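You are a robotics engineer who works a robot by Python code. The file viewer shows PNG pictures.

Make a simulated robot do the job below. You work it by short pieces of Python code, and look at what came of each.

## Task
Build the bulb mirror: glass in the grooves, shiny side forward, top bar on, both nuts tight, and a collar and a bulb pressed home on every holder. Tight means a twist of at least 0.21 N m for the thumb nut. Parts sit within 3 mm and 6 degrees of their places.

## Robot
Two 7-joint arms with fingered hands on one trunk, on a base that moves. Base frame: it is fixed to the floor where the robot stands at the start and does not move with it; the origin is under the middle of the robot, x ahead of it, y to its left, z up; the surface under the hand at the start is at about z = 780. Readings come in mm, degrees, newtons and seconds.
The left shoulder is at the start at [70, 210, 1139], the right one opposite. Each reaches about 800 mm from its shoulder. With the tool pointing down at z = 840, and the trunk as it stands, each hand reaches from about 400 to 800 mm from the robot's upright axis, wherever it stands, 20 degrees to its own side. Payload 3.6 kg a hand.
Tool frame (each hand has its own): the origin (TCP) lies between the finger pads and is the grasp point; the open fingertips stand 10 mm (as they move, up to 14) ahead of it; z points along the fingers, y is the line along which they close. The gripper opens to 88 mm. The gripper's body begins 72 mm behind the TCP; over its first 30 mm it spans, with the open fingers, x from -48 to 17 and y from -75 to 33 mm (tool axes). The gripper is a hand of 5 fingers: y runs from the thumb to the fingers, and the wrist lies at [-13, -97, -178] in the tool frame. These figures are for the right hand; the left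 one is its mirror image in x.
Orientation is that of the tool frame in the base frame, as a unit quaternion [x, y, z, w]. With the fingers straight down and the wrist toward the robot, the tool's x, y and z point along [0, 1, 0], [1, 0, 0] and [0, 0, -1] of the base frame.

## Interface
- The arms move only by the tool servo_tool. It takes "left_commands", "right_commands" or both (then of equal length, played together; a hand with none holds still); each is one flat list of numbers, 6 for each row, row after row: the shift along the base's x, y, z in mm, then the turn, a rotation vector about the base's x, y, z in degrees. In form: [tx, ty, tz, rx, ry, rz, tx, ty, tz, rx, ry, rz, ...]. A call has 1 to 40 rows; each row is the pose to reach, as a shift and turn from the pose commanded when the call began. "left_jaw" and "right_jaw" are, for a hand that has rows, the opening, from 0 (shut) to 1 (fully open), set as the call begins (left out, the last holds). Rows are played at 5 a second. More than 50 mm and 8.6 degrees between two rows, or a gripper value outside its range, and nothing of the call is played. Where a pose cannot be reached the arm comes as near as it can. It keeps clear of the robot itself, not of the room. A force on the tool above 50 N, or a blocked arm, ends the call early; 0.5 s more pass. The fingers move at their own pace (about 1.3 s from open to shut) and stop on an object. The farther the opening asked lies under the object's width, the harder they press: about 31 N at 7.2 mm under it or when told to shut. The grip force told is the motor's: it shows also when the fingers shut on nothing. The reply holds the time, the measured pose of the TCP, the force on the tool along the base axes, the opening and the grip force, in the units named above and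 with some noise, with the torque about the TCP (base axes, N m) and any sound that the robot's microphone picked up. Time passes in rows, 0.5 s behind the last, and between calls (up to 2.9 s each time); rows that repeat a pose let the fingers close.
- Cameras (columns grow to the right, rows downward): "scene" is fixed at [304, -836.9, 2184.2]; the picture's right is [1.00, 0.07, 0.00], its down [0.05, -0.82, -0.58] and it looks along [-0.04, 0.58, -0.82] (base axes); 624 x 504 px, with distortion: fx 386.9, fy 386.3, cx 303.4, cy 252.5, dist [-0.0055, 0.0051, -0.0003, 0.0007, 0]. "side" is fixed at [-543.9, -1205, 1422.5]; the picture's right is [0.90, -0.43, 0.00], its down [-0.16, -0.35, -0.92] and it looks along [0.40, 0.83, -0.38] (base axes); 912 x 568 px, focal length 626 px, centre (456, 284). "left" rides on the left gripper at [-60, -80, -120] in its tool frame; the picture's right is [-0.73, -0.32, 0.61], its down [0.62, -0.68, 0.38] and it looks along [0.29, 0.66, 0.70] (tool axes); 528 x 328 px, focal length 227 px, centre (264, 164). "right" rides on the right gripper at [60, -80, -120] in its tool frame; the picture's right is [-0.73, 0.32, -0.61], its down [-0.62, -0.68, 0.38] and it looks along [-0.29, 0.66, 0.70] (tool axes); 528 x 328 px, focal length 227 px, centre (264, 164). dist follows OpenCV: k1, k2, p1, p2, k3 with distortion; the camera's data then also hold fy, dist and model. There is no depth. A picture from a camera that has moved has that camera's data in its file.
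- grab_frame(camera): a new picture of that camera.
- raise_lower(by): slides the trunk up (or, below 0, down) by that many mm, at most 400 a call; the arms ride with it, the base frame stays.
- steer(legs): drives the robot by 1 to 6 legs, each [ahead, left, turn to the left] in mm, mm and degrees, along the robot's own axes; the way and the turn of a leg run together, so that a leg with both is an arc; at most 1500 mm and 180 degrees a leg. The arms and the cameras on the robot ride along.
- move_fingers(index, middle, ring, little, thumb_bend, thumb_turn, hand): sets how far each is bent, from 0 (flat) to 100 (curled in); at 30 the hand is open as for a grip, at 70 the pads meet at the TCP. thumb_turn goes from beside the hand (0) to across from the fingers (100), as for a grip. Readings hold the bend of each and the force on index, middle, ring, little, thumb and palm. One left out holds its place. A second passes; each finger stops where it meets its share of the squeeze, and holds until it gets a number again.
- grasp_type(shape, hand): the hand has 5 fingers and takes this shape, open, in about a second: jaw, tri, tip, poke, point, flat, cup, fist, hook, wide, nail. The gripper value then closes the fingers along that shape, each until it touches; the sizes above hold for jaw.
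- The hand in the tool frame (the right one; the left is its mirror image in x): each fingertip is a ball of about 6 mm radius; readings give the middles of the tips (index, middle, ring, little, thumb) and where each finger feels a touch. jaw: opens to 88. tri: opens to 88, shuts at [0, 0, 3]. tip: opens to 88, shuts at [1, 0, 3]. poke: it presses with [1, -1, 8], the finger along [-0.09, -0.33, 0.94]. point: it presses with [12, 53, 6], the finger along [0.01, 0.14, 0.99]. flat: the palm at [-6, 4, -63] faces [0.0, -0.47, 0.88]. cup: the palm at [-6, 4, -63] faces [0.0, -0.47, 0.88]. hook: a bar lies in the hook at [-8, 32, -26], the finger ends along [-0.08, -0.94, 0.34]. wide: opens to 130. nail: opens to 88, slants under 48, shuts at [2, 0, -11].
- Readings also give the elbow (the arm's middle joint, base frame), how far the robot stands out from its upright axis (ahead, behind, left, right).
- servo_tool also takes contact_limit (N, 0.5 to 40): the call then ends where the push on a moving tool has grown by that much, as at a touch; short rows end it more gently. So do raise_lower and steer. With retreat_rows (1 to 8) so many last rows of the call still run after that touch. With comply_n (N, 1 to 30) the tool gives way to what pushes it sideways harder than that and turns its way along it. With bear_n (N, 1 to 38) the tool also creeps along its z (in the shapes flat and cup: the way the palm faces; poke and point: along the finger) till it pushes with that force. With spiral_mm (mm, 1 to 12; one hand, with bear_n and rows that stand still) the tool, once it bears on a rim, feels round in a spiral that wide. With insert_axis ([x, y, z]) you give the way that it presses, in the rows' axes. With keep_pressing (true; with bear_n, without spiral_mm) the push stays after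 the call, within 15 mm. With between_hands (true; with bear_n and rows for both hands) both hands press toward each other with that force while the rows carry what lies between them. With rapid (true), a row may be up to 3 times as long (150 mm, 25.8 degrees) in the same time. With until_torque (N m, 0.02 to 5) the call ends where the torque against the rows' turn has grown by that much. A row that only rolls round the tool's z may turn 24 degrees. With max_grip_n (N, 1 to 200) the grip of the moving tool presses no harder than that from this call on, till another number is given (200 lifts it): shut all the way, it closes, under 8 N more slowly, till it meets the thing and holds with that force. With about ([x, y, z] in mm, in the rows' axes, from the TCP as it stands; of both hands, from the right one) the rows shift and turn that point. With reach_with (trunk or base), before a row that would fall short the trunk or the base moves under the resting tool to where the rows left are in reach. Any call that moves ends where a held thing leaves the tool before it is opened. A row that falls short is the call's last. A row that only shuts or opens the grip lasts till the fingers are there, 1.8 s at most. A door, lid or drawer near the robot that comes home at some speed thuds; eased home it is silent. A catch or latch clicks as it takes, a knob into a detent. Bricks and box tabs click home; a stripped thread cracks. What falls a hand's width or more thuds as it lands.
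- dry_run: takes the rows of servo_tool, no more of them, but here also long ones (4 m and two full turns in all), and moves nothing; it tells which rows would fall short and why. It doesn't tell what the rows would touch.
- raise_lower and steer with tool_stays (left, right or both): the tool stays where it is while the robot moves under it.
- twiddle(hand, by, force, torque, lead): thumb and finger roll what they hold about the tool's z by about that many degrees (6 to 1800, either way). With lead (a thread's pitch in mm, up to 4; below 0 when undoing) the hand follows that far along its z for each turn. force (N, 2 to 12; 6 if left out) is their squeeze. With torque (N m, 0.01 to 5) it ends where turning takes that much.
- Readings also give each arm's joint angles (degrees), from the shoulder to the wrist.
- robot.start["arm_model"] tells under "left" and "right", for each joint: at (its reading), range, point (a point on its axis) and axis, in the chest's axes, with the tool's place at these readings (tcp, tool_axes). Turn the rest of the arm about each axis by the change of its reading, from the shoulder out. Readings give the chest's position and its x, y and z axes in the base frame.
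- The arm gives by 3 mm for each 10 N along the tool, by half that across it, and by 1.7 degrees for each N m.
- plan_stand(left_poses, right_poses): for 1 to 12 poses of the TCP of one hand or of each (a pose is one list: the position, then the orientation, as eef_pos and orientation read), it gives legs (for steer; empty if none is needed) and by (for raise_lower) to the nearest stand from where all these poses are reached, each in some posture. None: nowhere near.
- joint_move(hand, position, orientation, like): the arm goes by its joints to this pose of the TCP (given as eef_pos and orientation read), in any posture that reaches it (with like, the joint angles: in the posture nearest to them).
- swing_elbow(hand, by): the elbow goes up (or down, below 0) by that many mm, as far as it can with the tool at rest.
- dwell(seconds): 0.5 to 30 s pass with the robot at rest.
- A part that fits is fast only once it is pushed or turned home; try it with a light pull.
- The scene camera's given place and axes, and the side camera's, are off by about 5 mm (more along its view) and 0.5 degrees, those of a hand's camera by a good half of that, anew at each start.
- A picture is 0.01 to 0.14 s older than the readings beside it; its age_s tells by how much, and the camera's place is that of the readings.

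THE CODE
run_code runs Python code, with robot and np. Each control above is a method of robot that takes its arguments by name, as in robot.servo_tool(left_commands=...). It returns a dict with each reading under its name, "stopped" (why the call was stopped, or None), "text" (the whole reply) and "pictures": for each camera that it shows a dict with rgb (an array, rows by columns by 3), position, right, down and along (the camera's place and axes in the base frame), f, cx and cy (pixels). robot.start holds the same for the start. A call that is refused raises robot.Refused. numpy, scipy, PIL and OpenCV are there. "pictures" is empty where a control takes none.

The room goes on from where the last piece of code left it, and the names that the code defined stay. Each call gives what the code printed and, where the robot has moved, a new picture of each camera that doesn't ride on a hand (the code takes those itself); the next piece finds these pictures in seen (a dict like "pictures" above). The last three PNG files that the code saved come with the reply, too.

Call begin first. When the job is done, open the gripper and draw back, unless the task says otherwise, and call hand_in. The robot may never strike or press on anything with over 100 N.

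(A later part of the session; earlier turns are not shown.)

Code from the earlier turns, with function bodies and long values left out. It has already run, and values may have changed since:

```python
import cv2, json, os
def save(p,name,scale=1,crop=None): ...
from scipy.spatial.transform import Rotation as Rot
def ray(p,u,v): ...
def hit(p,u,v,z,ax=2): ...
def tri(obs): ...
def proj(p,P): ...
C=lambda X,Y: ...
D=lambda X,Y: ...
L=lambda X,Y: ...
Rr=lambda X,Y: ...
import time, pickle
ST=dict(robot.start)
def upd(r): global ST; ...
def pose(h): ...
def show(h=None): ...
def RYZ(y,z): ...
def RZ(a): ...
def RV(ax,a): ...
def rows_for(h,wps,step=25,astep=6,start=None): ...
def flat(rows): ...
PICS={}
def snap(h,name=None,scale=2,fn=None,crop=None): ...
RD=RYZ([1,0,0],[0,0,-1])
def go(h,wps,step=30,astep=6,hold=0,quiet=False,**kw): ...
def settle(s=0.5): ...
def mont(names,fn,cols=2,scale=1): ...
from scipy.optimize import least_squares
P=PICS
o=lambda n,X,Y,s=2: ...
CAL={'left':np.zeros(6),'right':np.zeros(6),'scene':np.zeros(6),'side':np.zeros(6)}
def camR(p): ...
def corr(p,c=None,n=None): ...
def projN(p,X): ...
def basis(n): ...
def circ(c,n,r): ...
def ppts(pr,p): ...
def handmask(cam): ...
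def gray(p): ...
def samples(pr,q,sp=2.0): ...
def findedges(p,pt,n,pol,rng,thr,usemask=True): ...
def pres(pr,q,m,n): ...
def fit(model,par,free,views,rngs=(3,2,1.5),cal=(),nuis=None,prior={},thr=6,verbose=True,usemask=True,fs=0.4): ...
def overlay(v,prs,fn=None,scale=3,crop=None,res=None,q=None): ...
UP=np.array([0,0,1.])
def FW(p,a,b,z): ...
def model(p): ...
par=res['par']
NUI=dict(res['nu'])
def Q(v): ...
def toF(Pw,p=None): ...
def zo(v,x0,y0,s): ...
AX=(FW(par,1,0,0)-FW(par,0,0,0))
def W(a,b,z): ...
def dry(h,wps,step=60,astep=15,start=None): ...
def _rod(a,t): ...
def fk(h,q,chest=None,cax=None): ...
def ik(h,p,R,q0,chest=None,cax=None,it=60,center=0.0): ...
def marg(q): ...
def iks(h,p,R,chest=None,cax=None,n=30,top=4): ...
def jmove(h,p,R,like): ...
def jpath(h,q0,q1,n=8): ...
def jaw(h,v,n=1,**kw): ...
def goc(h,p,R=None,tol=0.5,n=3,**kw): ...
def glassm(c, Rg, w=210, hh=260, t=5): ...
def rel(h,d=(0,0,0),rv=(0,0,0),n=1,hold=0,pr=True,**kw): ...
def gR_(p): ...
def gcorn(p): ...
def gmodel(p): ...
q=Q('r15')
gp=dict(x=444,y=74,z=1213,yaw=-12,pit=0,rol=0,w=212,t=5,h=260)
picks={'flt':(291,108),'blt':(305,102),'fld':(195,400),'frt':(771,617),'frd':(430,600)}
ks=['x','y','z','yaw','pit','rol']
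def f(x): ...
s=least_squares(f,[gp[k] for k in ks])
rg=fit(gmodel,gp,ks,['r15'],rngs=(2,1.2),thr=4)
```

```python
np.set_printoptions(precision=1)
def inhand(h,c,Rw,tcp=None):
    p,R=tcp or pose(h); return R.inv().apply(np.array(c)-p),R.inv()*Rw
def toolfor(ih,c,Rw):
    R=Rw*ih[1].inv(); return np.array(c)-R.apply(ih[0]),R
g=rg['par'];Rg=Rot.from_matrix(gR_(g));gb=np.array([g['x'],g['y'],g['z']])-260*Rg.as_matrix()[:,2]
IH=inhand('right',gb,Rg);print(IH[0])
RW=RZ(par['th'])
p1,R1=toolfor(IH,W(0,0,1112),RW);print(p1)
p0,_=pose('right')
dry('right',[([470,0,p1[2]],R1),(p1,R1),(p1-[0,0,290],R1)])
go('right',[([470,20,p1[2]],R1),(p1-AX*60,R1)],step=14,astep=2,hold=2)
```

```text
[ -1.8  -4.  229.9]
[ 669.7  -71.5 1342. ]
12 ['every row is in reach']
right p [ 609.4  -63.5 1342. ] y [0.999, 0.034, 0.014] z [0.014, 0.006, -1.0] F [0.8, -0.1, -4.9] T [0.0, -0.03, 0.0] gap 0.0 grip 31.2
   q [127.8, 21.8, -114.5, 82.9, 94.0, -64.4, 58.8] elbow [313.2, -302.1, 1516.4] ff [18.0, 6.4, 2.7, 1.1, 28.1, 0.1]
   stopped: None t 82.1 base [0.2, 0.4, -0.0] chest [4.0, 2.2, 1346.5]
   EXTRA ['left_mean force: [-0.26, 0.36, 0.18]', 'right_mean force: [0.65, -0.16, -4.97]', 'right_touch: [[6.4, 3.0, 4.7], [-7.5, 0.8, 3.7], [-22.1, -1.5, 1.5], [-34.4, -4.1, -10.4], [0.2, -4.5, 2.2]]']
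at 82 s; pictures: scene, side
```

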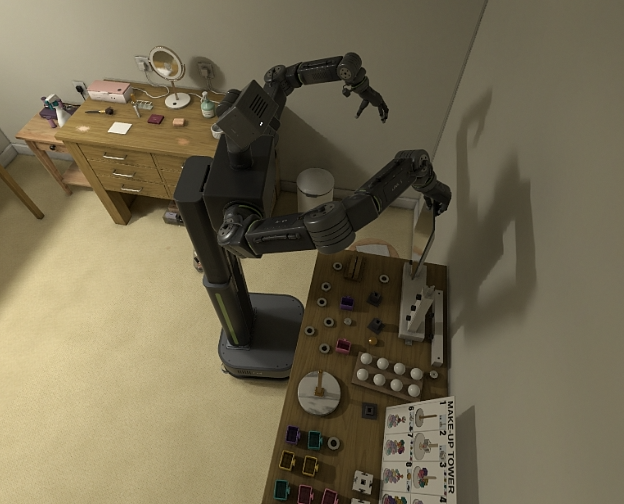

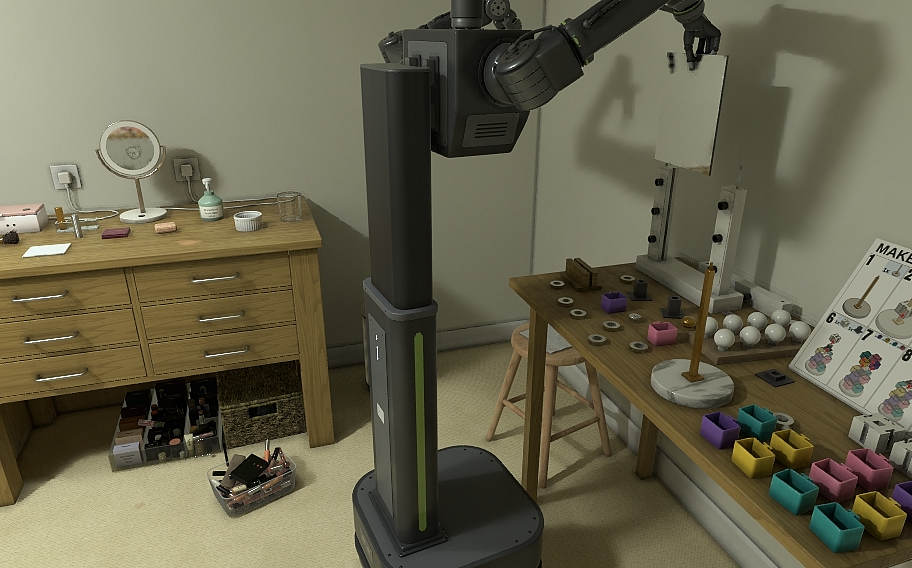

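```python
CAMT={}
for h in('left','right'):
    Ms=[];ts=[]
    for n,p_ in P.items():
        if p_['cam']==h:
            tp,tR=p_['tcp'];Ms.append((tR.inv()*Rot.from_matrix(camR(p_))).as_quat());ts.append(tR.inv().apply(p_['position']-tp))
    CAMT[h]=(np.mean(ts,0),Rot.from_quat(Ms).mean()); print(h,np.round(np.mean(ts,0),2).tolist(),np.round(np.std(ts,0),2).tolist(),np.round(CAMT[h][1].as_matrix().T,4).tolist())
def lookpose(h,cam,tgt,pix,Rnat):
    t,Rc=CAMT[h];d=np.array([(pix[0]-264)/227.1,(pix[1]-164)/227.1,1]);d/=np.linalg.norm(d)
    a=Rnat.apply(Rc.apply(d));b=np.array(tgt,float)-cam;b/=np.linalg.norm(b)
    ax=np.cross(a,b);R=Rot.from_rotvec(ax/np.linalg.norm(ax)*np.arccos(np.clip(a@b,-1,1)))*Rnat
    return np.array(cam,float)-R.apply(t),R
def tips(h,p,R): return R.apply(np.array(ST[h+'_fingertips']))+p
for cam,tgt,pix,yaw in((W(-190,130,1210),W(0,40,1090),(400,130),-15),(W(-25,300,1230),W(0,60,1090),(400,130),-55)):
    p,R=lookpose('left',cam,tgt,pix,RZ(yaw)*RD);print(toF(p),R.as_matrix()[:,2],np.array([toF(x) for x in tips('left',p,R)]).tolist())
    q,e,pts=ik('left',p,R,ST['left_joint angles'],center=15);print(q,e,pts[3],pts[5])
print(fk('right',ST['right_joint angles'])[2])
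```

```text
left [-59.73, -79.32, -120.44] [0.63, 0.67, 1.04] [[-0.726, -0.3228, 0.6072], [0.6235, -0.6815, 0.3831], [0.2901, 0.6568, 0.696]]
right [59.72, -79.62, -120.16] [1.05, 0.61, 0.91] [[-0.7261, 0.3223, -0.6073], [-0.6233, -0.6814, 0.3836], [-0.2901, 0.6571, 0.6957]]
[ -58.4  163.8 1133.2] [ 0.4 -0.2 -0.9] [[-14.063665731463107, 155.67452034334585, 1154.7501393391763], [-10.970153487298491, 170.15017001218982, 1152.6063696080482], [-10.956497320235583, 184.24966802931291, 1153.0689376292553], [-19.002932349138607, 199.06329217151804, 1164.6677058008809], [-102.07918928553244, 166.03352703046028, 1108.9085796584739]]
[ 83.2  42.9 -99.9 102.8  14.5 -42.2  90.4] 2.413423935279176e-11 [ 314.1  401.6 1311.4] [ 475.4  167.4 1242.2]
[  65.3  215.  1135.2] [-0.1 -0.5 -0.9] [[90.23758532594898, 175.54642453822728, 1153.2085402093626], [102.82343782914953, 181.939301755521, 1148.2651165321638], [113.77806308026118, 190.59833489349313, 1146.2582954830398], [122.63902189150168, 206.34291480798427, 1155.8661887100538], [35.671195148761846, 250.148262204843, 1115.62443612539]]
[ 78.4  18.1 -76.5  23.7 140.7 -69.3 -65.3] 94.16746032781793 [ 367.8  282.  1291.9] [ 658.   284.8 1253.7]
[[  72.2 -138.8 1346.9]
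 [  72.2 -206.7 1347. ]
 [ 139.8 -240.8 1399.4]
 [ 312.7 -295.6 1518. ]
 [ 388.7 -235.5 1530. ]
 [ 509.   -78.6 1519.7]
 [ 542.7  -77.3 1476.2]]
at 82 s; pictures: none, as the robot has not moved
```

```python
np.set_printoptions(precision=2)
for v in ['r0','r1','r2','r3','r4','r5','r6','r7','r8','l0','l1','l2','l3','l4']:
    p_=P[v];tp,tR=p_['tcp'];h=p_['cam']
    d=tp+tR.apply([60 if h=='right' else -60,-80,-120])-p_['position']
    print(v,'tcp-derived minus given',d,'nuis',NUI[v][:3], 'rot',np.degrees((tR*CAMT[h][1]*Rot.from_matrix(camR(p_)).inv()).as_rotvec()),NUI[v][3:])
for i in range(6):
    r=settle(0.5);p_=snap('right');tp,tR=pose('right');print(r['t'],tp,p_['position'],tp+tR.apply([60,-80,-120])-p_['position'])
```

```text
r0 tcp-derived minus given [ 1.2  0.3 -0.2] nuis [ 0.29 -0.09 -0.46] rot [-0.01 -0.01  0.05] [-0.    0.   -0.02]
r1 tcp-derived minus given [-0.23  0.83  1.4 ] nuis [0.05 0.12 0.41] rot [ 0.   -0.01  0.04] [ 0.05 -0.03 -0.01]
r2 tcp-derived minus given [-1.39 -0.23  0.95] nuis [-0.15 -0.23  0.18] rot [-0.04 -0.16  0.12] [-0.07  0.02  0.  ]
r3 tcp-derived minus given [ 0.26  0.66 -0.67] nuis [-0.06 -0.03 -0.35] rot [0.05 0.05 0.18] [0.02 0.   0.01]
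r4 tcp-derived minus given [-1.16 -0.45  0.93] nuis [-0.11 -0.26  0.34] rot [-0.11 -0.01 -0.04] [-0.05  0.02  0.  ]
r5 tcp-derived minus given [-0.    0.94 -0.76] nuis [-0.17  0.1  -0.17] rot [-0.03 -0.08 -0.02] [ 0.04  0.04 -0.03]
r6 tcp-derived minus given [-0.54  2.   -0.88] nuis [ 0.16  0.29 -0.4 ] rot [ 0.02 -0.1  -0.09] [ 0.06 -0.02 -0.01]
r7 tcp-derived minus given [-0.93  1.41 -2.38] nuis [ 0.14 -0.18 -0.16] rot [-0.07 -0.06 -0.14] [-0.06  0.01 -0.05]
r8 tcp-derived minus given [-0.11  0.68  1.07] nuis [-0.02  0.38  0.62] rot [-0.01 -0.05  0.05] [ 0.07 -0.07  0.05]
l0 tcp-derived minus given [-2.12 -0.17 -0.43] nuis [ 0.3  -0.13  0.16] rot [-0.17 -0.13  0.08] [-0.04 -0.08  0.03]
l1 tcp-derived minus given [-1.13 -0.03  1.  ] nuis [-0.25  0.03  0.19] rot [-0.12  0.1  -0.04] [ 0.01  0.06 -0.02]
l2 tcp-derived minus given [ 0.28  0.09 -2.11] nuis [-0.16  0.34 -0.27] rot [0.17 0.11 0.02] [0.07 0.03 0.01]
l3 tcp-derived minus given [-0.82  0.5  -0.75] nuis [ 0.12 -0.08 -0.06] rot [ 0.14 -0.   -0.02] [0.01 0.   0.03]
l4 tcp-derived minus given [-0.99 -0.75 -1.93] nuis [-0.1  -0.2  -0.02] rot [-0.05 -0.03 -0.07] [-0.03  0.01 -0.03]
82.6 [ 609.6  -63.6 1341.9] [ 527.4   -7.4 1462. ] [-1.47  0.35 -0.93]
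83.1 [ 609.6  -63.7 1341.9] [ 527.4   -7.4 1462. ] [-1.47  0.25 -0.93]
83.6 [ 609.5  -63.6 1341.9] [ 527.3   -7.4 1462. ] [-1.47  0.35 -0.93]
84.2 [ 609.5  -63.6 1341.9] [ 527.3   -7.4 1462.1] [-1.47  0.35 -1.03]
84.7 [ 609.6  -63.6 1341.9] [ 527.3   -7.4 1462. ] [-1.37  0.35 -0.93]
85.2 [ 609.6  -63.7 1341.9] [ 527.3   -7.4 1462. ] [-1.37  0.25 -0.93]
at 85 s; pictures: scene, side
```

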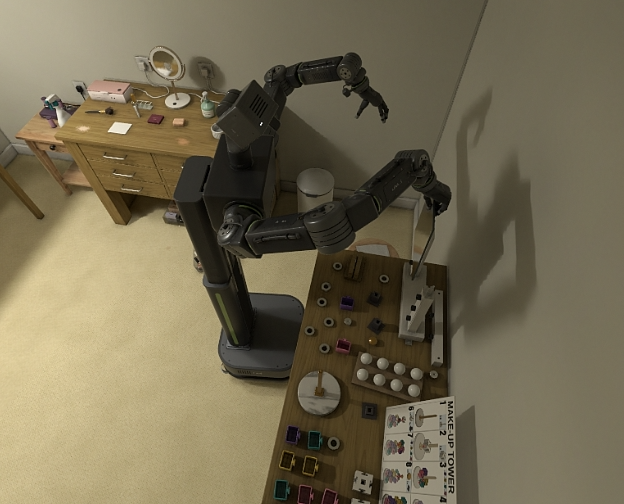

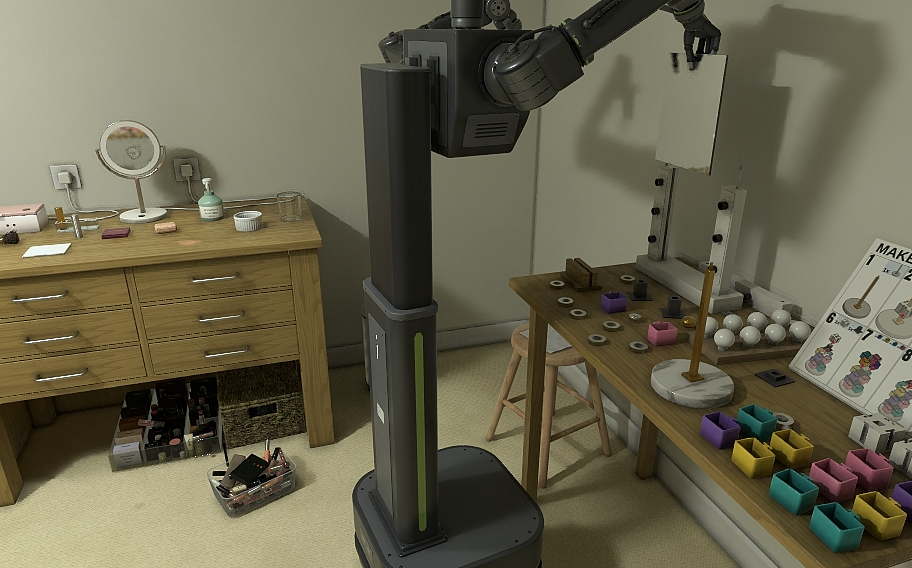

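```python
def avgpose(p_):
    h=p_['cam']
    if h not in('left','right') or p_.get('avg'): return p_
    tp,tR=p_['tcp'];p_['pos_raw']=p_['position'].copy()
    p_['position']=(p_['position']+tp+tR.apply([60 if h=='right' else -60,-80,-120]))/2
    M=Rot.concatenate([tR*CAMT[h][1],Rot.from_matrix(camR(p_))]).mean().as_matrix()
    p_.update(right=M[:,0],down=M[:,1],along=M[:,2],M=M,avg=True);return p_
for p_ in P.values(): avgpose(p_)
def snap(h,name=None,scale=2,fn=None,crop=None):
    r=robot.grab_frame(camera=h); p=dict(r['pictures'][h]); p['cam']=h
    if h in('left','right'): p['tcp']=pose(h); p['tips']=np.array(ST[h+'_fingertips']); avgpose(p)
    if name: PICS[name]=p
    if fn: save(p,fn,scale,crop)
    return p
def _sig(pr): return np.concatenate([np.ravel(x) for x in pr[1:]])
def fit(model,par,free,views,rngs=(3,2,1.5),cal=(),nuis=None,prior={},thr=6,verbose=True,usemask=True,fs=0.4,iters=4,extra=None,nu0=None,minfrac=0.3):
    par=dict(par);NU={v:np.array((nu0 or {}).get(v,np.zeros(6))) for v in views};cals={c:CAL[c].copy() for c in CAL}
    for rng in rngs:
        prs=model(par);obs=[]
        for v in views:
            q=corr(P[v],cals[P[v]['cam']],NU[v])
            for k,(pr,pol,*opt) in prs.items():
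                if opt and opt[0] is not None and not opt[0](v,q): continue
                pt,n=samples(pr,q)
                if len(opt)>1 and len(pt): ok=opt[1](v,q,pt,n);pt,n=pt[ok],n[ok]
                if not len(pt): continue
                N0=len(pt); m,n=findedges(P[v],pt,n,pol,rng,thr,usemask)
                if len(m)>=max(3,minfrac*N0): obs.append((v,k,m,n))
        ix=np.r_[0,np.cumsum([len(o_[2]) for o_ in obs])];nf=len(free);nc=6*len(cal);NP=nf+nc+(6*len(views) if nuis else 0)
        for it in range(iters+1):
            prs=model(par);qs={v:corr(P[v],cals[P[v]['cam']],NU[v]) for v in views}
            rs=[pres(prs[k][0],qs[v],m,n) for v,k,m,n in obs]
            if it==iters: break
            r=np.concatenate(rs);J=np.zeros((len(r),NP));eps=0.01;sg={k:_sig(x[0]) for k,x in prs.items()}
            for j,kf in enumerate(free):
                pp=dict(par);pp[kf]+=eps;p2=model(pp);ch={k for k in p2 if np.abs(_sig(p2[k][0])-sg[k]).max()>0}
                for i,(v,k,m,n) in enumerate(obs):
                    if k in ch: J[ix[i]:ix[i+1],j]=(pres(p2[k][0],qs[v],m,n)-rs[i])/eps
            for iv,v in enumerate(views):
                c=P[v]['cam'];oi=[i for i,o_ in enumerate(obs) if o_[0]==v]
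                if not(nuis or c in cal): continue
                for d in range(6):
                    e=np.zeros(6);e[d]=eps;q=corr(P[v],cals[c],NU[v]+e)
                    for i in oi:
                        col=(pres(prs[obs[i][1]][0],q,obs[i][2],obs[i][3])-rs[i])/eps;sl=slice(ix[i],ix[i+1])
                        if nuis: J[sl,nf+nc+6*iv+d]=col
                        if c in cal:
                            j0=nf+6*cal.index(c)+3*(d//3);J[sl,j0:j0+3]+=np.outer(col,P[v]['M'][d%3])
            w=0.25/fs**2/(1+(r/fs)**2);H=J.T@(J*w[:,None]);g=J.T@(w*r)
            x=np.zeros(NP);s=np.full(NP,100.)
            for j,kf in enumerate(free):
                if kf in prior: x[j]=par[kf]-prior[kf][0];s[j]=prior[kf][1]
            for j,c in enumerate(cal): x[nf+6*j:nf+6*j+6]=cals[c];s[nf+6*j:nf+6*j+6]=[3,3,3,.3,.3,.3] if c in('left','right') else [5,5,10,.5,.5,.5]
            if nuis:
                for j,v in enumerate(views): x[nf+nc+6*j:nf+nc+6*j+6]=NU[v];s[nf+nc+6*j:nf+nc+6*j+6]=[nuis[0]]*3+[nuis[1]]*3
            H+=np.diag(1/s**2);g+=x/s**2
            if extra:
                e0=np.array(extra(par,cals));Je=np.zeros((len(e0),NP))
                for j,kf in enumerate(free): pp=dict(par);pp[kf]+=eps;Je[:,j]=(np.array(extra(pp,cals))-e0)/eps
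                for j,c in enumerate(cal):
                    for d in range(6): cc=dict(cals);cc[c]=cals[c]+eps*np.eye(6)[d];Je[:,nf+6*j+d]=(np.array(extra(par,cc))-e0)/eps
                H+=Je.T@Je;g+=Je.T@e0
            dx=-np.linalg.solve(H,g)
            for j,kf in enumerate(free): par[kf]+=dx[j]
            for j,c in enumerate(cal): cals[c]=cals[c]+dx[nf+6*j:nf+6*j+6]
            if nuis:
                for j,v in enumerate(views): NU[v]=NU[v]+dx[nf+nc+6*j:nf+nc+6*j+6]
        if verbose: print('rng',rng,'n',sum(map(len,rs)),'med',round(float(np.median(np.abs(np.concatenate(rs)))),3))
    sig=np.sqrt(np.diag(np.linalg.inv(H)))
    return dict(par=par,cal=cals,nu=NU,obs=obs,rs=rs,sig=dict(zip(free,sig)),sigx=sig)
def pres_(res,keys=None): print({k:(round(float(v),2),round(float(res['sig'].get(k,0)),2)) for k,v in res['par'].items() if (k in keys if keys else k in res['sig'])})
np.set_printoptions(precision=1)
goc('right',*toolfor(IH,W(0,0,1105),RW),n=0,step=8)
p,R=lookpose('left',W(-200,130,1210),W(0,40,1090),(400,130),RZ(-15)*RD)
go('left',(p,R));settle();snap('left','l9',2,'a.png');snap('right','r16',2,'b.png');show('right')
```

```text
right p [ 671.6  -69.9 1336.1] y [0.999, 0.04, 0.004] z [0.004, 0.01, -1.0] F [0.3, 0.1, -5.0] T [-0.02, 0.01, -0.01] gap 0.0 grip 30.9
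   q [120.0, 16.2, -111.9, 63.8, 95.7, -63.9, 46.0] elbow [338.1, -272.2, 1488.3] ff [17.9, 5.9, 2.5, 1.3, 27.5, 0.1]
   stopped: None t 87.4 base [0.2, 0.4, -0.0] chest [5.1, 2.3, 1345.3]
   EXTRA ['right_touch: [[5.6, 3.2, 4.5], [-8.8, 0.8, 2.7], [-20.6, -1.5, -0.1], [-34.8, -3.8, -11.7], [0.3, -4.6, 1.9]]']
left p [ 622.5   98.8 1135.5] y [0.866, -0.151, 0.477] z [0.439, -0.229, -0.869] F [1.2, -0.2, -0.1] T [0.0, 0.02, 0.03] gap 87.7 grip 0.1
   q [88.1, 43.9, -106.5, 106.5, 10.6, -43.9, 97.8] elbow [309.9, 402.6, 1330.4] ff [0.0, 0.0, 0.0, 0.0, 0.1, 0.1]
   stopped: None t 90.5 base [0.2, 0.4, -0.0] chest [5.7, 1.0, 1346.3]
   EXTRA ['right_touch: [[6.4, 3.5, 3.1], [-8.3, 0.8, 2.4], [-21.6, -2.3, 0.7], [-34.1, -5.3, -11.2], [0.0, -4.1, 2.3]]']
right p [ 671.4  -71.7 1334.9] y [0.999, 0.04, 0.004] z [0.004, 0.013, -1.0] F [-0.8, 0.3, -5.6] T [-0.01, 0.0, 0.01] gap 0.0 grip 31.1
   q [120.6, 16.1, -113.0, 64.2, 96.4, -63.3, 46.3] elbow [337.3, -271.4, 1489.2] ff [18.2, 5.3, 2.3, 1.5, 27.3, 0.0]
   stopped: None t 91.0 base [0.2, 0.4, -0.0] chest [6.0, 1.1, 1346.2]
at 91 s; pictures: scene, side, a.png, b.png
```

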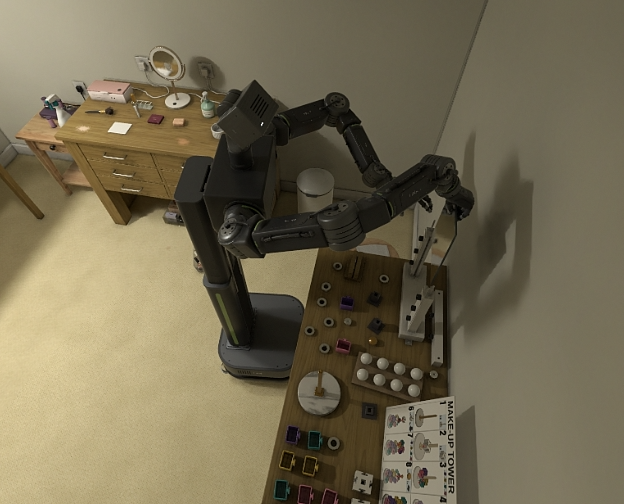

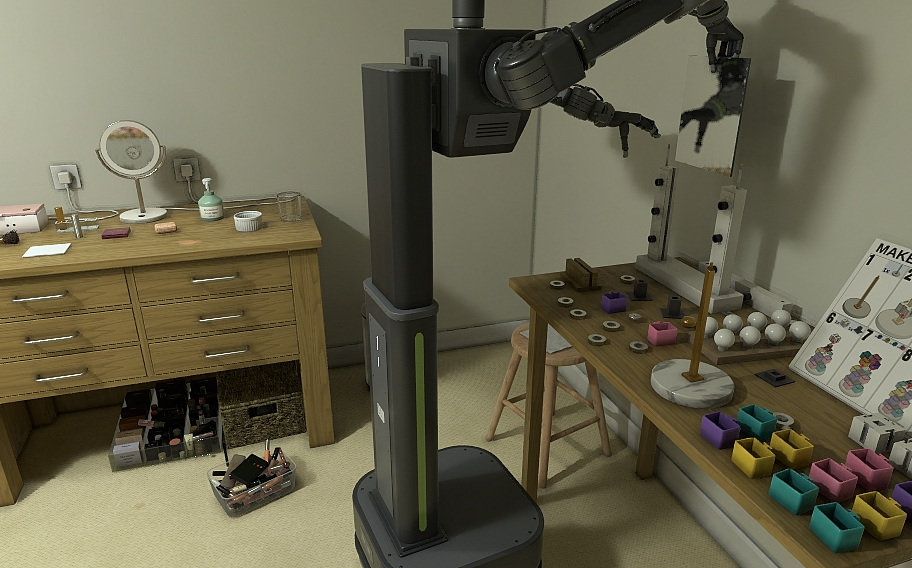

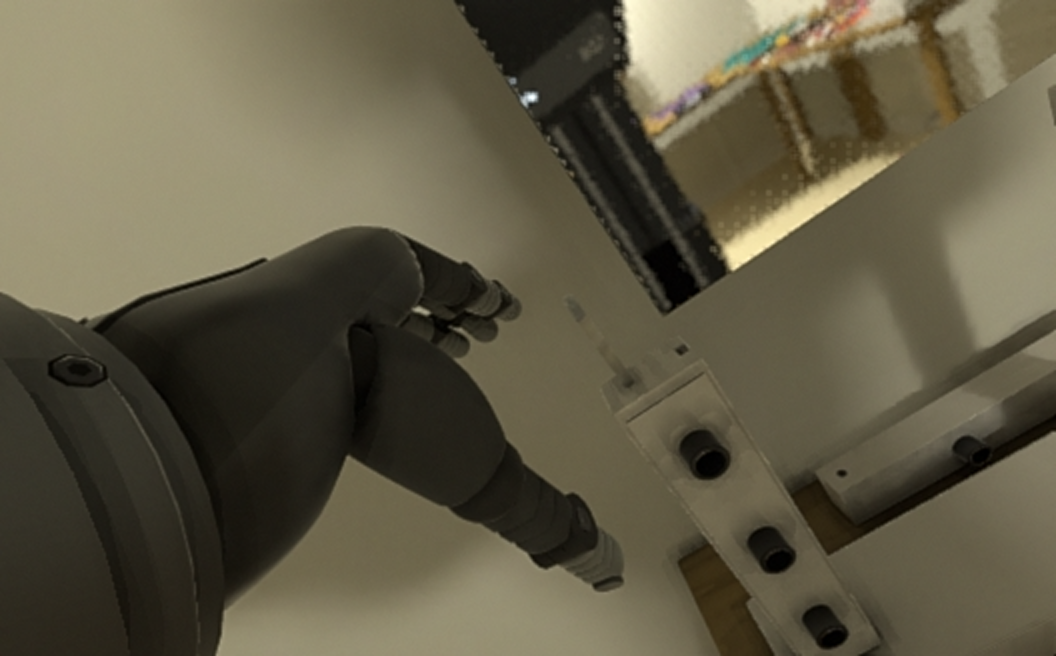

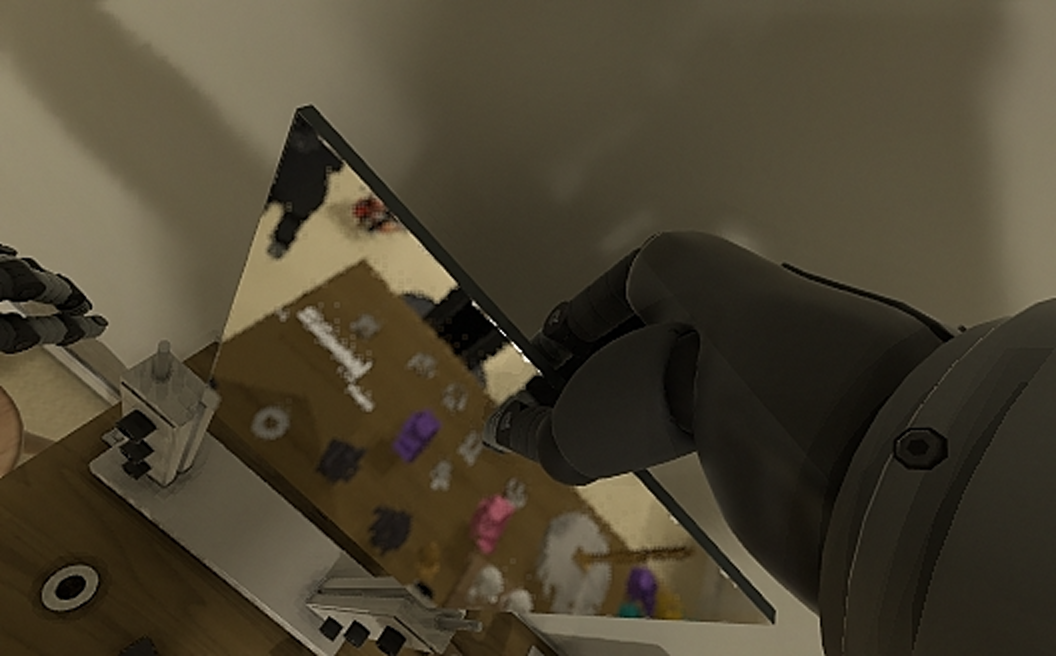

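```python
np.set_printoptions(precision=2)
def pnp(gp,picks,ks=['x','y','z','yaw','pit','rol']):
    def f(x):
        pp=dict(gp);pp.update(zip(ks,x));k=gcorn(pp);return np.concatenate([projN(Q(v),k[n])[0]-np.array(u)/2 for v,n,u in picks])
    s=least_squares(f,[gp[k] for k in ks]);g=dict(gp);g.update(zip(ks,s.x));print(s.x,s.fun);return g
gp=dict(x=670,y=-72,z=1365,yaw=-7.5,pit=0,rol=0,w=212,t=5,h=260)
gp=pnp(gp,[('r16','flt',(297,110)),('r16','blt',(311,105)),('r16','fld',(208,387)),('r16','frt',(773,624)),('l9','fld',(666,314))])
rg=fit(gmodel,gp,ks+['w','h'],['r16','l9'],rngs=(2,1.2),thr=4,usemask=False,prior={'w':(212,1.5),'h':(260,2)});pres_(rg)
print({k:toF(v) for k,v in gcorn(rg['par']).items()})
overlay('r16',gmodel(rg['par']),'a.png',3,(30,30,420,328),res=rg);overlay('l9',gmodel(rg['par']),'b.png',3,(200,0,528,260),res=rg);
```

```text
[ 670.03  -71.8  1361.42   -8.97   -1.02   -0.82] [-0.25 -0.22  0.25  0.23  1.9   4.37 -0.11 -0.02 -3.25  0.85]
rng 2 n 79 med 0.205
rng 1.2 n 82 med 0.132
{'x': (668.39, 0.4), 'y': (-72.2, 0.53), 'z': (1363.3, 0.44), 'yaw': (-8.64, 0.18), 'pit': (-0.46, 0.17), 'rol': (-0.47, 0.16), 'w': (210.46, 0.88), 'h': (260.0, 2.0)}
{'flt': array([  -0.22,  105.24, 1362.41]), 'fld': array([   1.83,  103.04, 1102.43]), 'frt': array([  -4.2 , -105.18, 1364.15]), 'frd': array([  -2.15, -107.37, 1104.17]), 'blt': array([   4.78,  105.14, 1362.45]), 'bld': array([   6.83,  102.95, 1102.47]), 'brt': array([   0.8 , -105.27, 1364.19]), 'brd': array([   2.85, -107.47, 1104.21])}
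at 91 s; pictures: a.png, b.png
```

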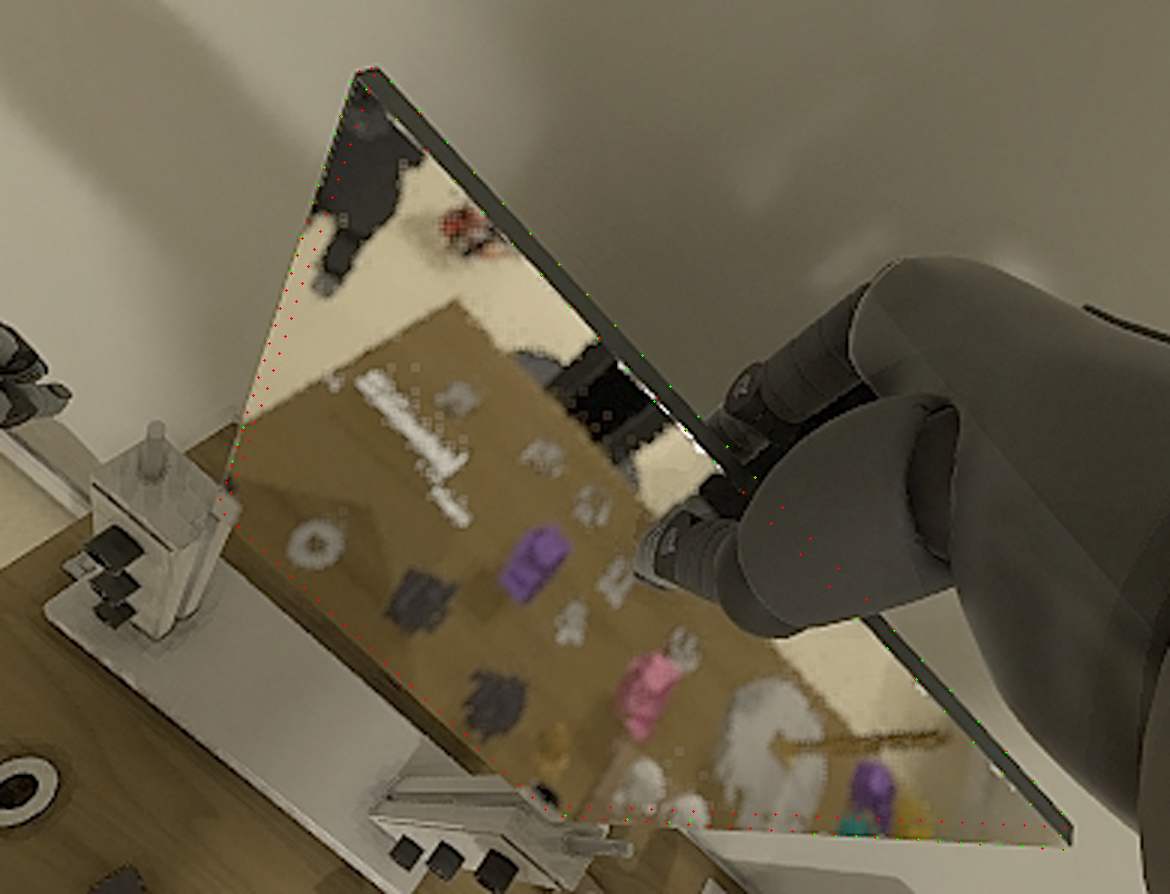

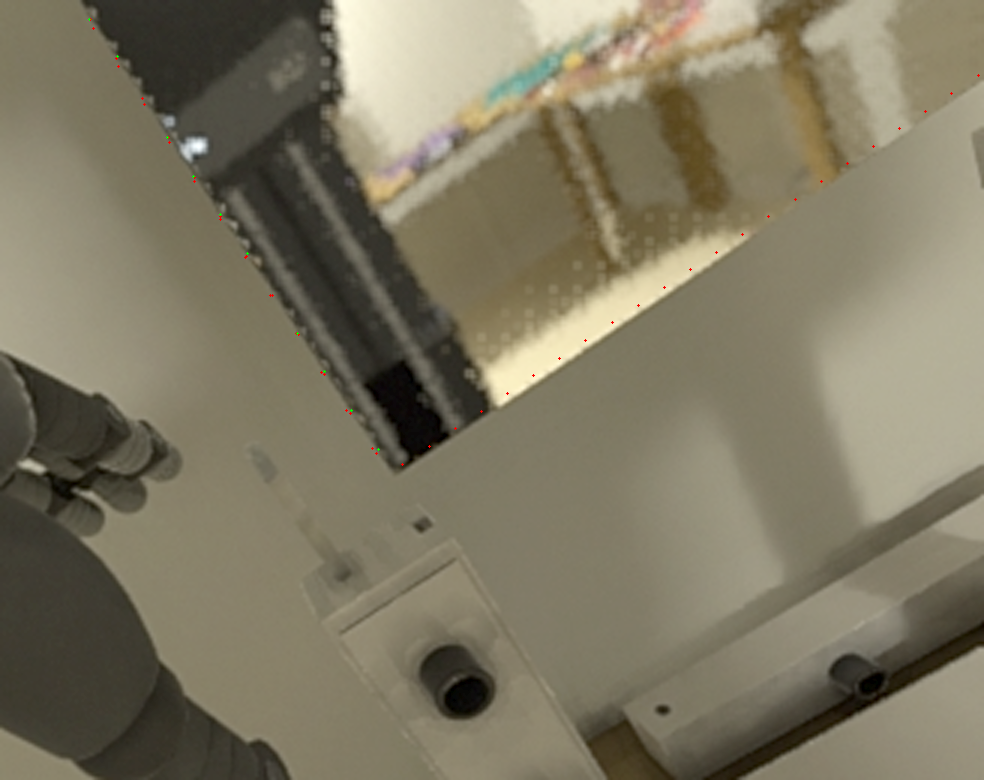

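```python
VIS={'r10':['hL1','hL2','hL3','co2','ci2','b5','b6','b7','b3','b4'],'r11':['hL1','hL2','hL3','co2','ci2'],'r16':['hL1','hL2','hL3','hR1','hR2','hR3','co1','ci1'],'l9':['hL1','hL2','hL3','holeL'],'r14':['hL2','hL3','co2','ci2'],'r15':['hL3','co2','ci2'],'r9':['hL1','hL2','hL3','co2','ci2','co1','ci1','b3','b4','b5','b6','b7','b8']}
def model2(p):
    d=model(p)
    return {k:(x[0],x[1],(lambda v,q,k=k:(v not in VIS) or k in VIS[v])) for k,x in d.items()}
views=['r%d'%i for i in range(12)]+['r14','r15','r16']+['l%d'%i for i in range(10)]
t0=time.time()
res=fit(model2,par,list(par),views,rngs=(2.5,1.5,1.2),cal=('left','right'),nuis=(0.6,0.06),prior={'fa':(-17,0.05)},iters=5)
print(time.time()-t0);pres_(res);print(res['cal'],res['sigx'][len(par):len(par)+12]);
print(np.std([res['nu'][v] for v in views],0)); print(res['nu']['r16'],res['nu']['l9'],res['nu']['r10'])
```

```text
rng 2.5 n 7260 med 0.119
rng 1.5 n 7294 med 0.122
rng 1.2 n 7315 med 0.085
29.37226176261902
{'ox': (668.5, 0.56), 'oy': (-71.94, 0.68), 'th': (-7.53, 0.05), 'fa': (-17.0, 0.05), 'hl': (13.51, 0.11), 'hr': (9.51, 0.04), 'hb': (124.91, 0.11), 'hz1': (880.35, 1.04), 'hz2': (960.27, 1.01), 'hz3': (1040.33, 0.99), 'bz': (824.37, 1.07), 'br': (20.14, 0.04), 'cz': (789.98, 1.09), 'cro': (19.22, 0.04), 'cri': (10.05, 0.05), 'hx': (736.98, 0.76), 'hy': (-317.38, 0.78), 'hx2': (772.21, 0.74), 'hy2': (-49.76, 0.75), 'hz': (825.25, 1.21), 'hrr': (3.53, 0.15), 'nbx': (722.5, 0.74), 'nby': (-366.52, 0.76), 'nz': (793.65, 1.13), 'nr': (14.07, 0.09), 'nax': (413.69, 0.63), 'nay': (-179.3, 0.73), 'bx1': (478.42, 0.63), 'by1': (-336.57, 0.72), 'bx2': (536.7, 0.63), 'by2': (-350.92, 0.72), 'bx3': (594.86, 0.64), 'by3': (-365.32, 0.72), 'bx4': (653.14, 0.66), 'by4': (-379.71, 0.72), 'bx5': (464.04, 0.66), 'by5':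 (-394.86, 0.75), 'bx6': (522.28, 0.66), 'by6': (-409.17, 0.75), 'bx7': (580.55, 0.67), 'by7': (-423.45, 0.75), 'bx8': (638.8, 0.69), 'by8': (-437.91, 0.75), 'cx1': (564.56, 0.61), 'cy1': (27.16, 0.71), 'cx2': (368.67, 0.63), 'cy2': (77.66, 0.74), 'cx3': (323.37, 0.65), 'cy3': (-26.41, 0.75), 'cx4': (308.88, 0.66), 'cy4': (-100.01, 0.75), 'cx5': (339.68, 0.67), 'cy5': (-186.18, 0.76), 'cx6': (266.88, 0.79), 'cy6': (-227.66, 0.89), 'cx7': (327.11, 0.67), 'cy7': (-294.02, 0.76), 'cx8': (370.78, 0.89), 'cy8': (-616.1, 1.05)}
{'left': array([ 0.97, -0.21, -1.68, -0.2 ,  0.12, -0.15]), 'right': array([ 1.33,  0.02, -1.37, -0.06, -0.02,  0.12]), 'scene': array([0., 0., 0., 0., 0., 0.]), 'side': array([0., 0., 0., 0., 0., 0.])} [0.74 0.9  0.85 0.05 0.05 0.04 0.94 0.66 0.74 0.05 0.04 0.04]
[0.24 0.29 0.33 0.03 0.02 0.02]
[ 0.18 -0.33  0.16 -0.02 -0.02 -0.  ] [ 0.36  0.4   0.24  0.01 -0.01  0.01] [ 0.41 -0.46  0.43 -0.05 -0.03  0.04]
at 91 s; pictures: none, as the robot has not moved
```

```python
par=res['par'];CAL.update(res['cal']);NUI.update(res['nu'])
AX=(FW(par,1,0,0)-FW(par,0,0,0));BX=np.cross(UP,AX);RW=RZ(par['th']);RF=RW*RD
def gmodel(p):
    k=gcorn(p);n,l,u=gR_(p).T;c=np.array([p['x'],p['y'],p['z']]);w=p['w']
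    ln=lambda a,b,f=None:(('line',[k[a],k[b]]),0,f)
    fr=lambda v,q:(q['position']-c)@n<0
    ab=lambda v,q:(q['position']-c)@u>0
    lf=lambda v,q:(q['position']-c)@l>w/2
    rt=lambda v,q:(q['position']-c)@l<-w/2
    return {'tf':ln('flt','frt'),'tb':ln('blt','brt',ab),'tl':ln('flt','blt',ab),'sl':ln('flt','fld',lambda v,q:not lf(v,q)),'sr':ln('frt','frd',lambda v,q:not rt(v,q)),'bot':ln('fld','frd',fr),
            'slb':ln('blt','bld',lf),'srb':ln('brt','brd',rt)}
def samples(pr,q,sp=2.0):
    X=ppts(pr,q)
    if ((X-q['position'])@q['along']).min()<20: return np.zeros((0,2)),np.zeros((0,2))
    uv=projN(q,X)
    if np.abs(uv).max()>3000: return np.zeros((0,2)),np.zeros((0,2))
    if pr[0]=='line':
        d=uv[1]-uv[0];l=np.linalg.norm(d);k=int(min(100,max(2,l/sp/2)));t=(np.arange(k)+0.5)/k
        pt=uv[0]+np.outer(t,d);Hh,Wd=q['rgb'].shape[:2];ok=(pt[:,0]>0)&(pt[:,1]>0)&(pt[:,0]<Wd)&(pt[:,1]<Hh)
        return pt[ok],np.tile(np.array([d[1],-d[0]])/l,(ok.sum(),1))
    H=uv[cv2.convexHull(uv.astype(np.float32),returnPoints=False)[:,0]]
    E=np.roll(H,-1,0)-H;l=np.linalg.norm(E,axis=1);cs=np.r_[0,np.cumsum(l)];k=int(np.clip(cs[-1]/sp,8,64))
    s=(np.arange(k)+0.5)/k*cs[-1];i=np.searchsorted(cs,s)-1
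    pt=H[i]+E[i]*((s-cs[i])/l[i])[:,None];n=np.c_[E[i,1],-E[i,0]]/l[i,None]
    n*=np.sign(((pt-H.mean(0))*n).sum(1))[:,None]
    return pt,n
rg=fit(gmodel,rg['par'],ks+['w','h'],['r16','l9'],rngs=(3,2,1.2),thr=4,usemask=False,prior={'w':(212,1.5),'h':(260,2)},nu0=NUI);pres_(rg)
def gshow(g):
    k=gcorn(g);print('bottom L',toF((k['fld']+k['bld'])/2),'R',toF((k['frd']+k['brd'])/2),'top L',toF((k['flt']+k['blt'])/2),'R',toF((k['frt']+k['brt'])/2))
gshow(rg['par'])
```

```text
rng 3 n 349 med 0.143
rng 2 n 330 med 0.128
rng 1.2 n 333 med 0.144
{'x': (669.77, 0.24), 'y': (-72.89, 0.3), 'z': (1362.32, 0.27), 'yaw': (-8.6, 0.09), 'pit': (0.24, 0.07), 'rol': (-0.5, 0.08), 'w': (211.07, 0.48), 'h': (259.53, 0.31)}
bottom L [   2.22  102.47 1101.87] R [  -1.72 -108.55 1103.72] top L [   3.35  104.73 1361.39] R [  -0.58 -106.3  1363.24]
at 91 s; pictures: none, as the robot has not moved
```

```python
def relobj(h,c0,R0,c1,R1,n=3,hold=2,**kw):
    # move so that the held thing goes from (c0,R0) to (c1,R1)
    dR=R1*R0.inv();p,_=pose(h);d=np.array(c1)+dR.apply(p-np.array(c0))-p
    return rel(h,d,np.degrees(dR.as_rotvec()),n=n,hold=hold,**kw)
def gbot(g): Rg=Rot.from_matrix(gR_(g));return np.array([g['x'],g['y'],g['z']])-g['h']*Rg.as_matrix()[:,2],Rg
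relobj('right',*gbot(rg['par']),W(0,0,1090),RW,n=6)
settle(1);snap('right','r17');snap('left','l10')
p,R=lookpose('left',W(-210,-30,1215),W(0,-60,1085),(400,110),RZ(5)*RD)
print(toF(p),np.round([toF(x) for x in tips('left',p,R)]));q,e,pts=ik('left',p,R,ST['left_joint angles'],center=15);print(q,e,pts[3],pts[5])
g=dict(rg['par']);c=W(0,0,1090+259.5);g.update(x=c[0],y=c[1],z=c[2],yaw=par['th'],pit=0,rol=0)
rg=fit(gmodel,g,ks+['w','h'],['r17','l10'],rngs=(3,2,1.2),thr=4,usemask=False,prior={'w':(211,1),'h':(260,1)});pres_(rg);gshow(rg['par'])
overlay('r17',gmodel(rg['par']),'a.png',3,(30,30,420,328),res=rg);overlay('l10',gmodel(rg['par']),'b.png',3,(200,0,528,260),res=rg);
```

```text
p [ 668.5  -71.2 1321.3] F [0.16, -0.14, -5.57] T [-0.02, -0.02, 0.01] gap 0.0 ff [18.9, 5.6, 3.0, 1.0, 28.3, 0.0] | None ['right_touch: [[5.9, 3.4, 4.2], [-7.8, -0.3, 3.3], [-23.2, -2.5, 0.4], [-35.1, -4.2, -11.2], [-0.1, -4.1, 1.3]]']
[-105.92   45.37 1126.38] [[ -59.   53. 1143.]
 [ -62.   67. 1141.]
 [ -66.   81. 1142.]
 [ -78.   92. 1155.]
 [-150.   33. 1107.]]
[ 108.45    7.81 -127.82  105.17   36.06  -71.09  131.35] 3.913351491871183e-11 [ 371.03  231.89 1425.26] [ 410.81   -0.87 1252.36]
rng 3 n 284 med 0.161
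rng 2 n 315 med 0.118
rng 1.2 n 322 med 0.143
{'x': (666.62, 0.3), 'y': (-72.07, 0.42), 'z': (1350.81, 0.35), 'yaw': (-6.24, 0.09), 'pit': (0.39, 0.08), 'rol': (0.19, 0.09), 'w': (211.04, 0.53), 'h': (260.41, 0.36)}
bottom L [  -6.    105.92 1090.75] R [  -1.24 -105.07 1090.07] top L [  -4.22  105.12 1351.15] R [   0.53 -105.87 1350.47]
at 94 s; pictures: scene, side, a.png, b.png
```

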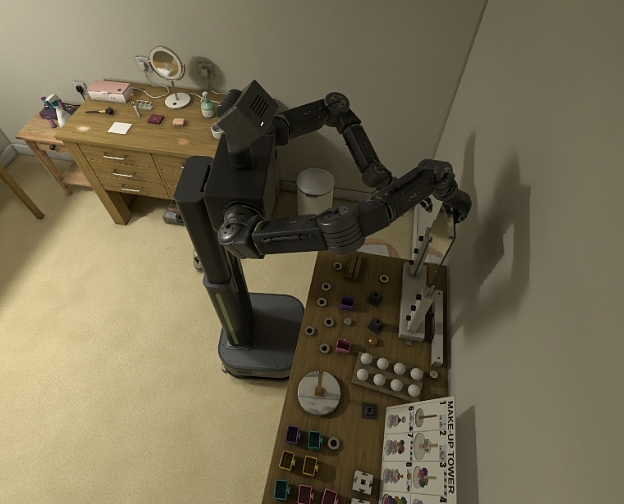

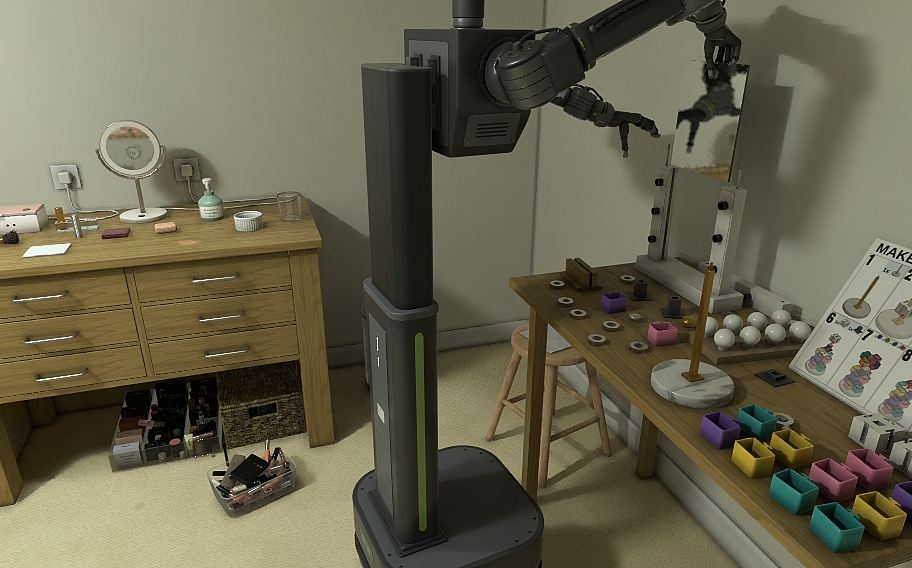

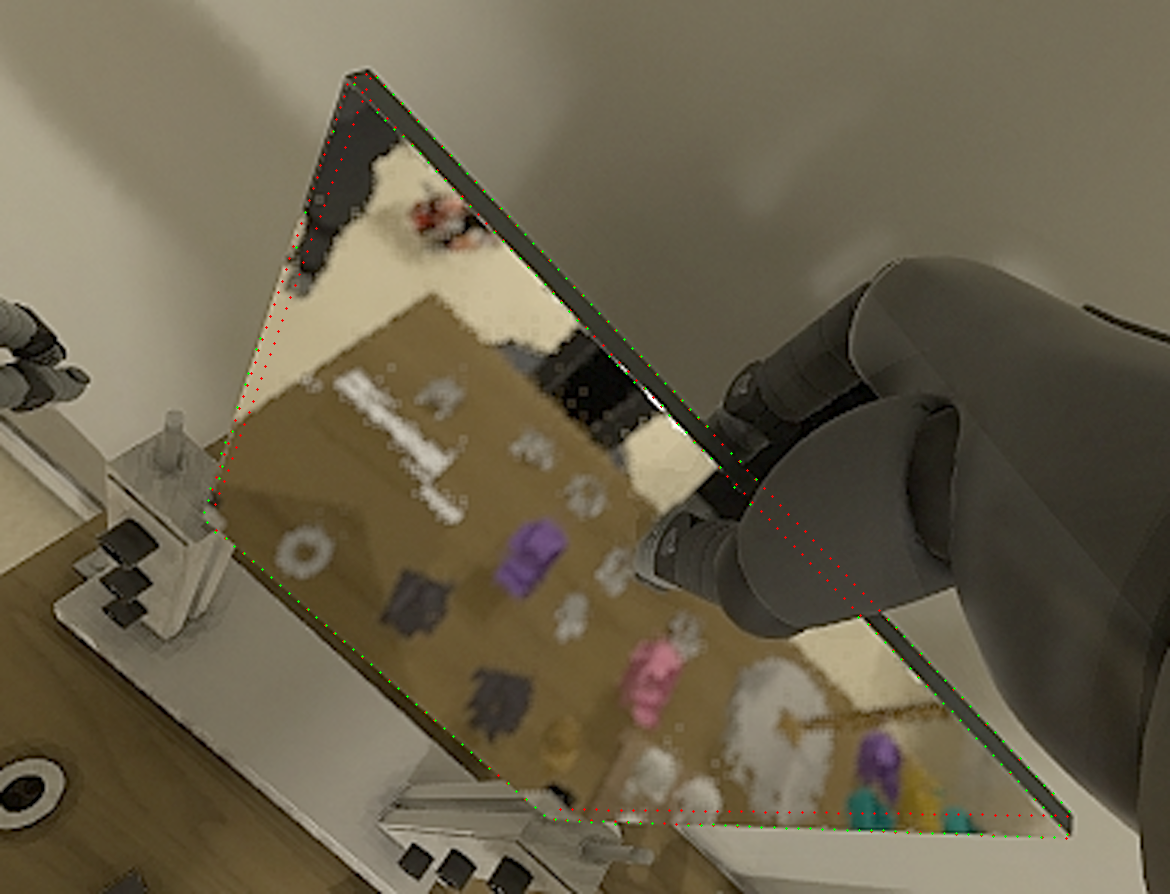

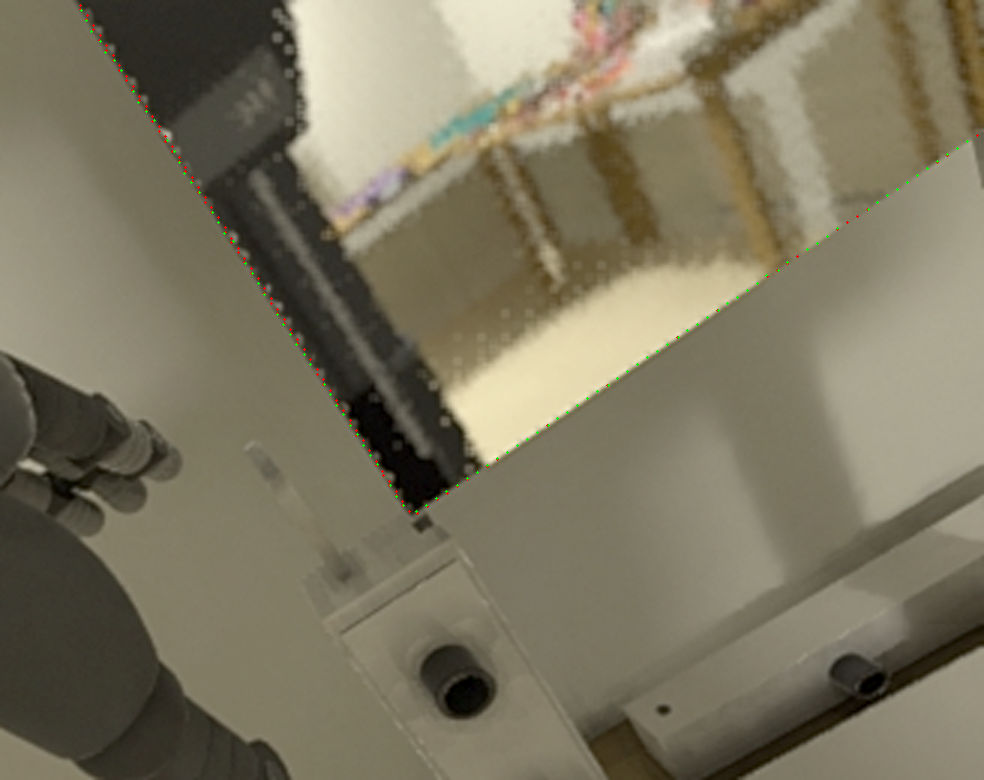

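```python
g=rg['par']
for i in range(7):
    r=settle(0.5+0.13*i);snap('right','tr');snap('left','tl')
    rr=fit(gmodel,g,ks,['tr','tl'],rngs=(3,2,1.2),thr=4,usemask=False,verbose=False);print(r['t'],r['right_fingertips'][0],r['right_ft_torque'],end=' ');gshow(rr['par'])
overlay('tr',gmodel(rr['par']),'a.png',3,(30,30,420,328),res=rr);
```

```text
94.7 [5.0, 4.9, 4.2] [0.01, -0.01, 0.01] bottom L [  -5.69  106.04 1090.74] R [  -0.97 -104.95 1090.49] top L [  -4.57  105.76 1351.14] R [   0.15 -105.23 1350.9 ]
95.3 [5.2, 6.4, 4.2] [0.01, 0.02, -0.03] bottom L [  -4.85  106.56 1090.85] R [  -1.9  -104.47 1090.29] top L [  -3.56  105.88 1351.25] R [  -0.61 -105.14 1350.69]
96.1 [5.2, 6.4, 4.2] [-0.01, -0.01, -0.02] bottom L [  -4.84  106.49 1090.8 ] R [  -1.91 -104.53 1090.31] top L [  -3.54  105.92 1351.2 ] R [  -0.61 -105.11 1350.72]
97.0 [5.2, 6.4, 4.2] [-0.01, -0.03, 0.02] bottom L [  -4.97  106.38 1090.76] R [  -2.06 -104.65 1090.37] top L [  -3.52  105.91 1351.16] R [  -0.61 -105.11 1350.77]
98.0 [5.2, 6.4, 4.2] [-0.04, 0.01, 0.01] bottom L [  -4.6   106.84 1090.87] R [  -2.94 -104.19 1090.12] top L [  -2.83  105.93 1351.27] R [  -1.17 -105.11 1350.51]
99.1 [5.2, 6.4, 4.2] [-0.01, -0.04, 0.04] bottom L [  -4.08  106.74 1090.87] R [  -2.9  -104.3  1090.19] top L [  -2.66  105.91 1351.27] R [  -1.48 -105.13 1350.59]
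100.4 [5.2, 6.4, 4.2] [0.03, 0.03, 0.0] bottom L [  -4.02  106.27 1090.69] R [  -2.98 -104.77 1090.37] top L [  -2.61  105.88 1351.09] R [  -1.56 -105.16 1350.77]
at 100 s; pictures: scene, side, a.png
```

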